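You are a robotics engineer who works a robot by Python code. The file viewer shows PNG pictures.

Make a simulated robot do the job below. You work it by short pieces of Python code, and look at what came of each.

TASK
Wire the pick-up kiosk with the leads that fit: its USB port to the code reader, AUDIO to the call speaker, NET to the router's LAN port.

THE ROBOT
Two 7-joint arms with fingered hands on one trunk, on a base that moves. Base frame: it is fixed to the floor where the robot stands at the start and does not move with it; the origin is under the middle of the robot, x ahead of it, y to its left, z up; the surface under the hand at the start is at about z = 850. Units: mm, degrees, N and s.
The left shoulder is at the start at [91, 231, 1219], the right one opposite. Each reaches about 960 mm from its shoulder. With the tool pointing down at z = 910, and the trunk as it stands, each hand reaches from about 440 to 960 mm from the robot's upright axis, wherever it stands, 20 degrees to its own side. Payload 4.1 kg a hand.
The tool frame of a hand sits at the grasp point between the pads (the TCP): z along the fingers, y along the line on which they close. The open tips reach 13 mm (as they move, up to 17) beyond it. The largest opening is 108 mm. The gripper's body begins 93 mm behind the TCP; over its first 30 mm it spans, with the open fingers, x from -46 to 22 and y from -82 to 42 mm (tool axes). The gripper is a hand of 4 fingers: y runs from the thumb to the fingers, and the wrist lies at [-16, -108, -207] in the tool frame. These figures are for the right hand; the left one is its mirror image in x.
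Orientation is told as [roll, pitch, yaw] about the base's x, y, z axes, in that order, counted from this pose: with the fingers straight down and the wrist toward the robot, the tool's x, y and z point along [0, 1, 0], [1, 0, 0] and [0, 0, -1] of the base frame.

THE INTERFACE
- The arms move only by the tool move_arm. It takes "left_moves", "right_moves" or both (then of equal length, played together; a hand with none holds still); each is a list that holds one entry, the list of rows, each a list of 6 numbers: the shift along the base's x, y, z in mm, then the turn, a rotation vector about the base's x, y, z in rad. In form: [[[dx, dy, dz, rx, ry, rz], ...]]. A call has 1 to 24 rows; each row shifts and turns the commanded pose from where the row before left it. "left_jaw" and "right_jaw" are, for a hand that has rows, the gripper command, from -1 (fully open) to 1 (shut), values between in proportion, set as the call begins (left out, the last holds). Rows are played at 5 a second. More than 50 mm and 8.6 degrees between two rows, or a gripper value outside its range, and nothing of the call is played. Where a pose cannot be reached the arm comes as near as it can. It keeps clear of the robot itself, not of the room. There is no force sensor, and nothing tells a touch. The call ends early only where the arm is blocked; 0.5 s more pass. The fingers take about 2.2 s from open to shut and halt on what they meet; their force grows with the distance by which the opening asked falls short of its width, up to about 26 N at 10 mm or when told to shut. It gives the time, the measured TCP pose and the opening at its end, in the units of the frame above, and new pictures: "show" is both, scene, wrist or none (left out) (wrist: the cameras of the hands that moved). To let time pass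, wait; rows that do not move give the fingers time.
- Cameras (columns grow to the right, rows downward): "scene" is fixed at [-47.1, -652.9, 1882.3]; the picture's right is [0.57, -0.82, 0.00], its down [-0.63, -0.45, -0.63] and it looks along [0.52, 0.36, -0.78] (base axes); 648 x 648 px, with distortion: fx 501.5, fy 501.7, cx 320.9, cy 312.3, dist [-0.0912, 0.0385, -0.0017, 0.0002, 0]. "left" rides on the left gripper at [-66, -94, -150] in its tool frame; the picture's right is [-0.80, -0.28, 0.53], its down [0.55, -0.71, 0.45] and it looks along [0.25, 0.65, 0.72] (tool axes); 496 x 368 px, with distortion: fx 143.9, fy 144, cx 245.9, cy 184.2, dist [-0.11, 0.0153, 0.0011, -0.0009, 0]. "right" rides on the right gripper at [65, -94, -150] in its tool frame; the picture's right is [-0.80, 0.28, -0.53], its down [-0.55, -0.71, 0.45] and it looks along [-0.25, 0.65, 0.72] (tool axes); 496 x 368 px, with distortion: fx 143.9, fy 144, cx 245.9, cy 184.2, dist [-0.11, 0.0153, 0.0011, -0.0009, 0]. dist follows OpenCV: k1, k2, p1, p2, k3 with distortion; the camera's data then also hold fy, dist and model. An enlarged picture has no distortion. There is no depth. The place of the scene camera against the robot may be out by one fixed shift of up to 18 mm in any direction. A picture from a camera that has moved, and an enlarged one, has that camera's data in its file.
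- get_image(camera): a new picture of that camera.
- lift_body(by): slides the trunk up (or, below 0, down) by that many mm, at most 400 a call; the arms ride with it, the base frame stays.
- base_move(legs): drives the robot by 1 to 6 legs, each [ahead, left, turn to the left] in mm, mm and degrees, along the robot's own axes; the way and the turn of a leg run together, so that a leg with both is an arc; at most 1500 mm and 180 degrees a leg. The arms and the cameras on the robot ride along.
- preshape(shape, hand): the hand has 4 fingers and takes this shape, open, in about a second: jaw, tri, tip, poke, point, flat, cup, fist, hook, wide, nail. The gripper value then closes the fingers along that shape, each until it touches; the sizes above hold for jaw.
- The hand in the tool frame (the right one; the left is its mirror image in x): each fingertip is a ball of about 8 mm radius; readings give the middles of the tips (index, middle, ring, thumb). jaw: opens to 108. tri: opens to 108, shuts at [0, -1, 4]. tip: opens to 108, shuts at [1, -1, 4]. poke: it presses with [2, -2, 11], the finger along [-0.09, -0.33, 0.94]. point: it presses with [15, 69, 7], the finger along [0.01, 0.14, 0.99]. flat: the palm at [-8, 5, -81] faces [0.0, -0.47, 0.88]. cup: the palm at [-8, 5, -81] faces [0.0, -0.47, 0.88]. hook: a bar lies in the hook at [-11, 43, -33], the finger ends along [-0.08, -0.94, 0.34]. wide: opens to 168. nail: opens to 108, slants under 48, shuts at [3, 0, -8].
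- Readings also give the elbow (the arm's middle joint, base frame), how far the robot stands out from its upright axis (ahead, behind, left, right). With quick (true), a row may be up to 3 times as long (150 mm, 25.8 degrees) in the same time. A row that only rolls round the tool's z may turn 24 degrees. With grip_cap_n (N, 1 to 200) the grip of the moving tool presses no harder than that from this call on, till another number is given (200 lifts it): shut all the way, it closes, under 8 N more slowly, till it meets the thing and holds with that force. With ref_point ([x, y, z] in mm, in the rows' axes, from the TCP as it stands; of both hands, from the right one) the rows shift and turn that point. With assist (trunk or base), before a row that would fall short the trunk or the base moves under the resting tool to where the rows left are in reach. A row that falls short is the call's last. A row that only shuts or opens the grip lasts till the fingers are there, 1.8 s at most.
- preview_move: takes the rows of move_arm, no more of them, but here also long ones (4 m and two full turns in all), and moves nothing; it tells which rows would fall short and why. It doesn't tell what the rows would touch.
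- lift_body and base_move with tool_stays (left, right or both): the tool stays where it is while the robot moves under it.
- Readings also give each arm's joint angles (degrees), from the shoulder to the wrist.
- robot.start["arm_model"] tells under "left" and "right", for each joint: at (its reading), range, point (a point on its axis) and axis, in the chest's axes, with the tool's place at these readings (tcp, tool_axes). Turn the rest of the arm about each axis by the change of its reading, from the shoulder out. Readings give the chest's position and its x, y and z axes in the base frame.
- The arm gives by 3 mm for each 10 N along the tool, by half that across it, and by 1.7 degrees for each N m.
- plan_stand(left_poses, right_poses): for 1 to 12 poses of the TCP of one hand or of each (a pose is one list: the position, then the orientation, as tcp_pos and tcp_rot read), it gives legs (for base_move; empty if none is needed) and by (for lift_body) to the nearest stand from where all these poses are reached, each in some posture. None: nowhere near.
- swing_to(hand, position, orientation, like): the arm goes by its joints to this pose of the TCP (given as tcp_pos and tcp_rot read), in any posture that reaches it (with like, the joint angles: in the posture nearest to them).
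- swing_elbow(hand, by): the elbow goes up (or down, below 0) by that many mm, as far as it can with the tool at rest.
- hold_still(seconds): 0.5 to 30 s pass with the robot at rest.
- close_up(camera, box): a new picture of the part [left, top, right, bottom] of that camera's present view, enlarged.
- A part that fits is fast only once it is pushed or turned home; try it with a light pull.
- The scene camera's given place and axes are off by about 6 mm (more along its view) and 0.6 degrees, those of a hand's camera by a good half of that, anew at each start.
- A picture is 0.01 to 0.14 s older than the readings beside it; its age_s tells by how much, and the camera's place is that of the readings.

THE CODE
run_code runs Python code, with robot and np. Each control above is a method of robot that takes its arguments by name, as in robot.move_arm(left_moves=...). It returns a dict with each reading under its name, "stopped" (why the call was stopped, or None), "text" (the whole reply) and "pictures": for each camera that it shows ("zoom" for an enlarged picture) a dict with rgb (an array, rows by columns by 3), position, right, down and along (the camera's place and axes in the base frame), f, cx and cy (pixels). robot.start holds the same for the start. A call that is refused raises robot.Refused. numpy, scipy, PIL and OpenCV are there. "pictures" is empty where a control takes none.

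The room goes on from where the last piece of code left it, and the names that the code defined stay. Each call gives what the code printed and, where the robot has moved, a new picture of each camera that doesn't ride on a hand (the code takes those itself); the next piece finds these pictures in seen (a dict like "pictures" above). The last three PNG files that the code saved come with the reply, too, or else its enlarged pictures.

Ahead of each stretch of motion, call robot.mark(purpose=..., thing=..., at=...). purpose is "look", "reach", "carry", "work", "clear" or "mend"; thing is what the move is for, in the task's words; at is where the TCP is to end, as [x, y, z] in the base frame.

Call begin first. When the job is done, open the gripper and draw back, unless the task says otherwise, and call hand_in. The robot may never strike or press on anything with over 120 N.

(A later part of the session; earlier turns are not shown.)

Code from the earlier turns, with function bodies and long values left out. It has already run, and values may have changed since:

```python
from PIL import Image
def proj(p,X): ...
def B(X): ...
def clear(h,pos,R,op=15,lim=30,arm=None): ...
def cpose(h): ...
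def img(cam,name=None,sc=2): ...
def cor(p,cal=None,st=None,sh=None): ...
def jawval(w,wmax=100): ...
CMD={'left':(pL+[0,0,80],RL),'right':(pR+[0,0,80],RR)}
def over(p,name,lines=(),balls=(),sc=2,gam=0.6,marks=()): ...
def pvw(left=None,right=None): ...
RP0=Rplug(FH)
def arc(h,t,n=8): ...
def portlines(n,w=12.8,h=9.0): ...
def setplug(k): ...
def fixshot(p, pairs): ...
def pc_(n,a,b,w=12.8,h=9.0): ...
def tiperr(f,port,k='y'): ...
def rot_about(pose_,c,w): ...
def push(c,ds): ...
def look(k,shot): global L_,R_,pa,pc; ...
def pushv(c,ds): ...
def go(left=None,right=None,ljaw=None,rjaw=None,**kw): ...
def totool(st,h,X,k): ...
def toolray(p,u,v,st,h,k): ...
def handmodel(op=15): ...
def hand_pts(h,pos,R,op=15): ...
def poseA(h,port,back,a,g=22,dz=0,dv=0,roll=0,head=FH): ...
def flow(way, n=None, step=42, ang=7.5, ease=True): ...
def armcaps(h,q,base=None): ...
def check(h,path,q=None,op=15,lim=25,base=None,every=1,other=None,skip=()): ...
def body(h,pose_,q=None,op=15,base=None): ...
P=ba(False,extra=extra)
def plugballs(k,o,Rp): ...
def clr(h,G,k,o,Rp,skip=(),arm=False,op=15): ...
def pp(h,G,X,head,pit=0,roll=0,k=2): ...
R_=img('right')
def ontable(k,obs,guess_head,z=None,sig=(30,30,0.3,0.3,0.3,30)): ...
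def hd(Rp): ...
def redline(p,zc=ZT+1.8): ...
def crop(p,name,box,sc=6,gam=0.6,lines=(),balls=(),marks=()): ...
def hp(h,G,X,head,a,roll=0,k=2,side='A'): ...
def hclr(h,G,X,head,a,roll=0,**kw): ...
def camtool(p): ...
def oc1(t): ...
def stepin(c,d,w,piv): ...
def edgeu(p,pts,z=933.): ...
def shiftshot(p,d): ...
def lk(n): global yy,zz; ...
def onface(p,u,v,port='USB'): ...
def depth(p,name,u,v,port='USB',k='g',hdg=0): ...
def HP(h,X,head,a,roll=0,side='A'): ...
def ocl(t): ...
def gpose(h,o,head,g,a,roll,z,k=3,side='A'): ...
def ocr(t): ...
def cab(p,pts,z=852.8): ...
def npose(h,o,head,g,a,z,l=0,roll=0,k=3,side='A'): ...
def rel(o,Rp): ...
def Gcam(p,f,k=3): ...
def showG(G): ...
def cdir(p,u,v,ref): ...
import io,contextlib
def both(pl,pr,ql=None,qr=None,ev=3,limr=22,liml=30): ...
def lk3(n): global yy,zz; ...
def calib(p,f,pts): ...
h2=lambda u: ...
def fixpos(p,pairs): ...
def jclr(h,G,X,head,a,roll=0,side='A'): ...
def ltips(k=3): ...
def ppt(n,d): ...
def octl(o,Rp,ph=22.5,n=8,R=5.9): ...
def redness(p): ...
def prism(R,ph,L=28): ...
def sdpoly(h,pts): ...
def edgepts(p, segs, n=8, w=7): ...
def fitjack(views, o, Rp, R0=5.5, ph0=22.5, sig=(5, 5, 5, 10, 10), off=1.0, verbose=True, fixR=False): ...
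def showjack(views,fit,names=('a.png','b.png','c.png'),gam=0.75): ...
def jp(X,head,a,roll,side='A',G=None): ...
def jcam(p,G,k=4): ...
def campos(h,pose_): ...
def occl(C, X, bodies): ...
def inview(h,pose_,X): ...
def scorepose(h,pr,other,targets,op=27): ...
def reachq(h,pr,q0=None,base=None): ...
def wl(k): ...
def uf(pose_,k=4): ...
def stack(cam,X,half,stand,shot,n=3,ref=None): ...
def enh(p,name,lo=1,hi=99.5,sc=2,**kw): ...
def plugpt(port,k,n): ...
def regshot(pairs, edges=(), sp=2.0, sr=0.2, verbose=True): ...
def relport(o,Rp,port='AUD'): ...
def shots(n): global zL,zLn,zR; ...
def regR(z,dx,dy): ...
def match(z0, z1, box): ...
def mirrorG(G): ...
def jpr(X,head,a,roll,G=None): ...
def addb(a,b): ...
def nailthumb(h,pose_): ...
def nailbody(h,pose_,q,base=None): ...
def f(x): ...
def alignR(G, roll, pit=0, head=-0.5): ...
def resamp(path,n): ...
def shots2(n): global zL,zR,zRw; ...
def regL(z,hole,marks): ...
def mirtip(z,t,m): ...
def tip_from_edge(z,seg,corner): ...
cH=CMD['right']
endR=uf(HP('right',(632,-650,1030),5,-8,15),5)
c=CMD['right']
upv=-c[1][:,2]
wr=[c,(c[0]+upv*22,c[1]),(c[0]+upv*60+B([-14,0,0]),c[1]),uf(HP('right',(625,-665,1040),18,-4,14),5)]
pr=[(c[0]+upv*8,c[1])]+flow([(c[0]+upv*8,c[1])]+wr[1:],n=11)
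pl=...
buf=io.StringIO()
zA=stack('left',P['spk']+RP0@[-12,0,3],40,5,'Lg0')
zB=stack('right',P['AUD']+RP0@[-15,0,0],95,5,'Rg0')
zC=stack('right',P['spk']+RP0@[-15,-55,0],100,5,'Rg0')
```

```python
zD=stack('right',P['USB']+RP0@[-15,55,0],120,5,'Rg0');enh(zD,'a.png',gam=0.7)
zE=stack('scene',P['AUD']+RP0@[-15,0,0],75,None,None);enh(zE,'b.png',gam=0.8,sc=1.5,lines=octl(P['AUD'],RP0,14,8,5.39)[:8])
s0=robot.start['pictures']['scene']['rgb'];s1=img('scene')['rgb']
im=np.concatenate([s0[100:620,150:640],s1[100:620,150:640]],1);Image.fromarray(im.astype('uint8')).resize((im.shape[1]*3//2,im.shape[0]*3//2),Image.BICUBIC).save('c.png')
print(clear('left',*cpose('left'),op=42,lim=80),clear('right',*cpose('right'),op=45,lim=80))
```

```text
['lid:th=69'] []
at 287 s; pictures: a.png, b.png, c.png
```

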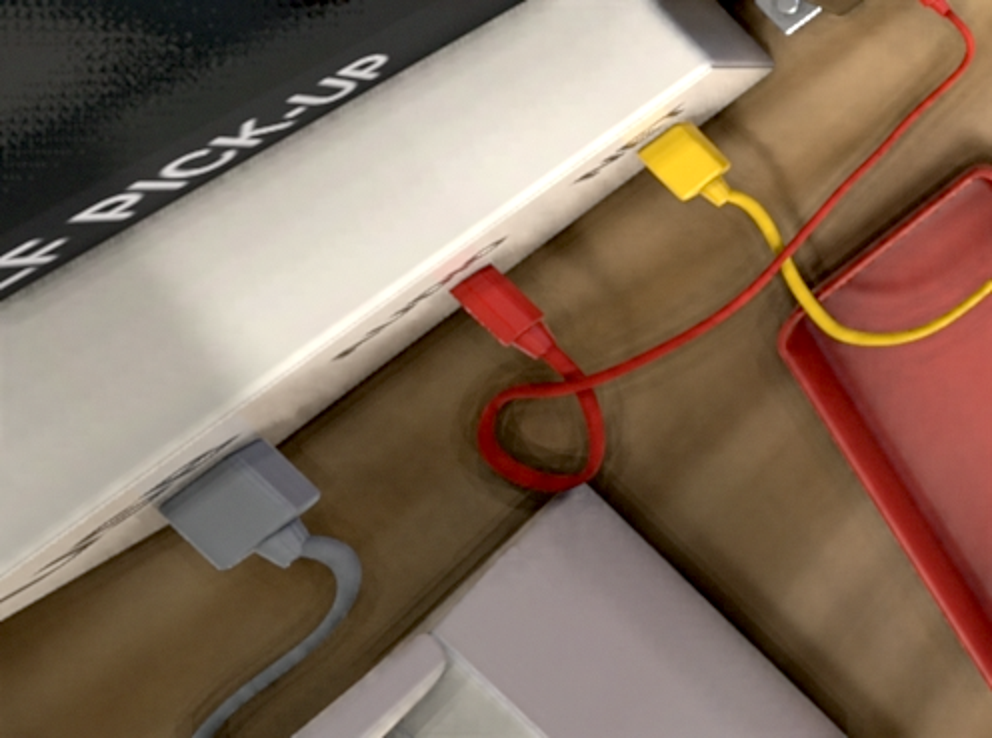

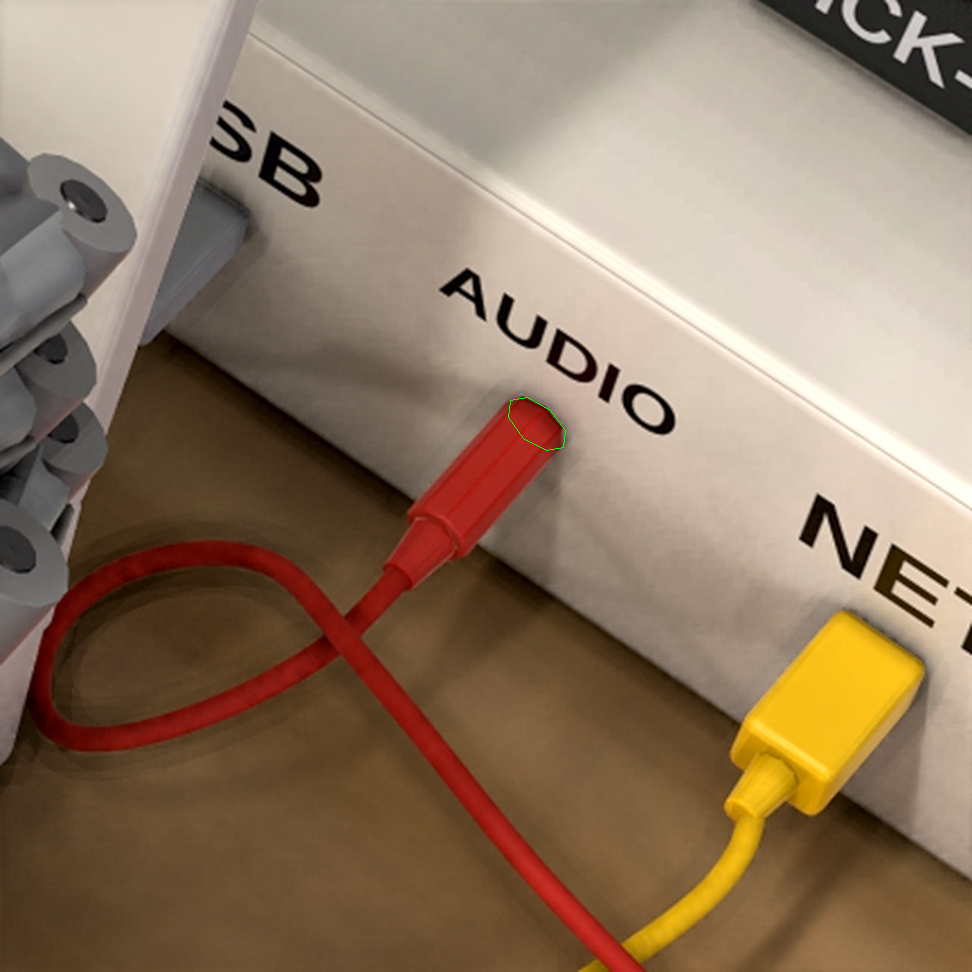

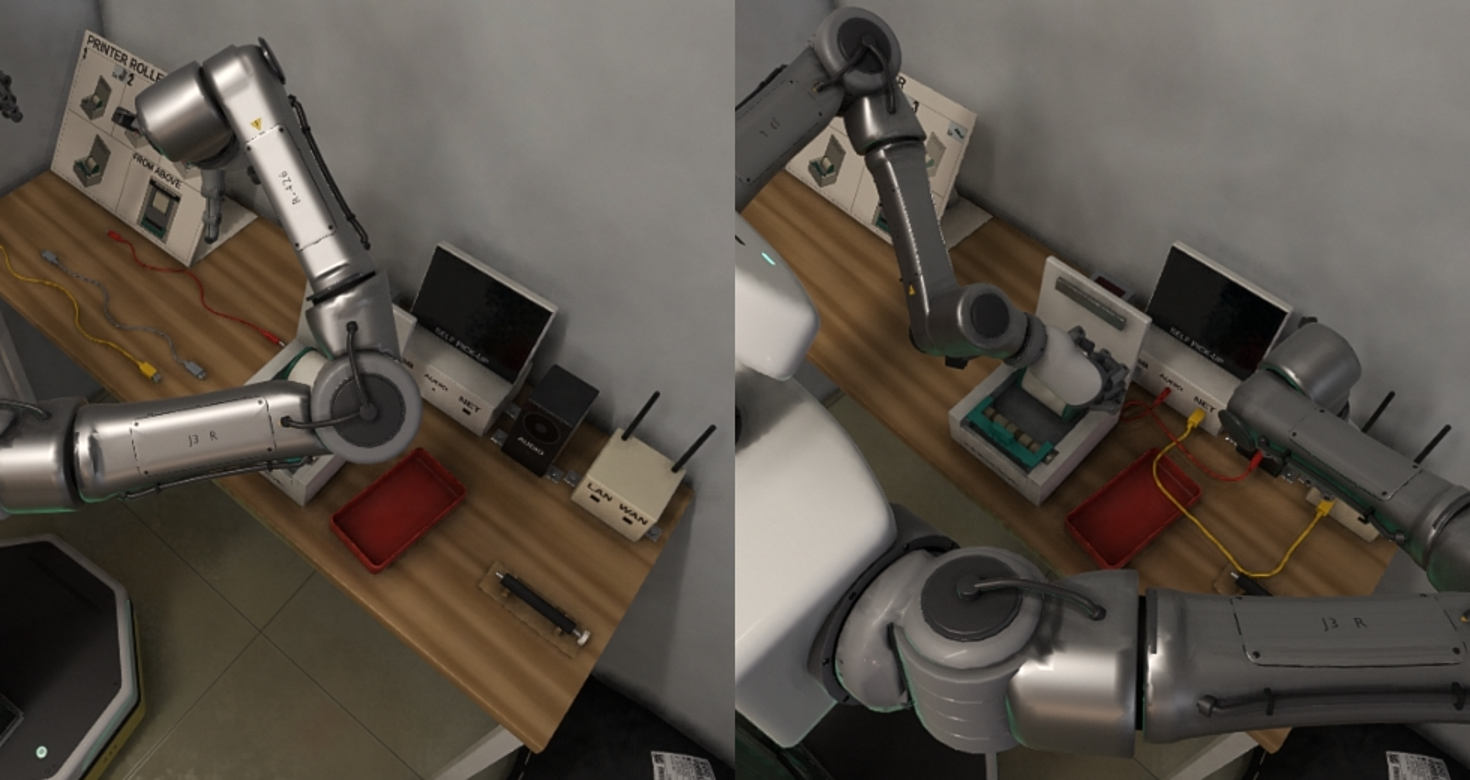

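```python
print(proj(cor(R_),P['RD']))
over(R_,'a.png',marks=[P['RD']])
try:
    zF=stack('right',P['RD']+RP0@[-15,0,0],60,5,'Rg0');enh(zF,'b.png',gam=0.7)
except Exception as e: print('not in view',e)
```

```text
[[-1359.38  1245.25]]
not in view 636.0 is not a number from 0 to 368
at 287 s; pictures: a.png
```

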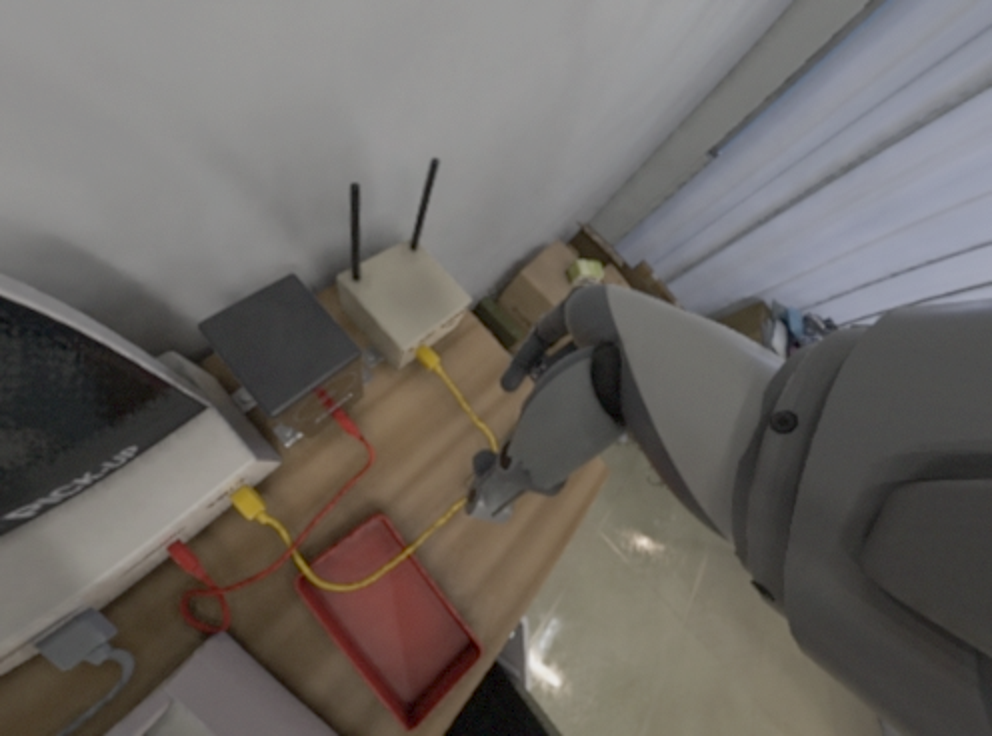

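Request:
hand_in()

```text
Handed in.
```

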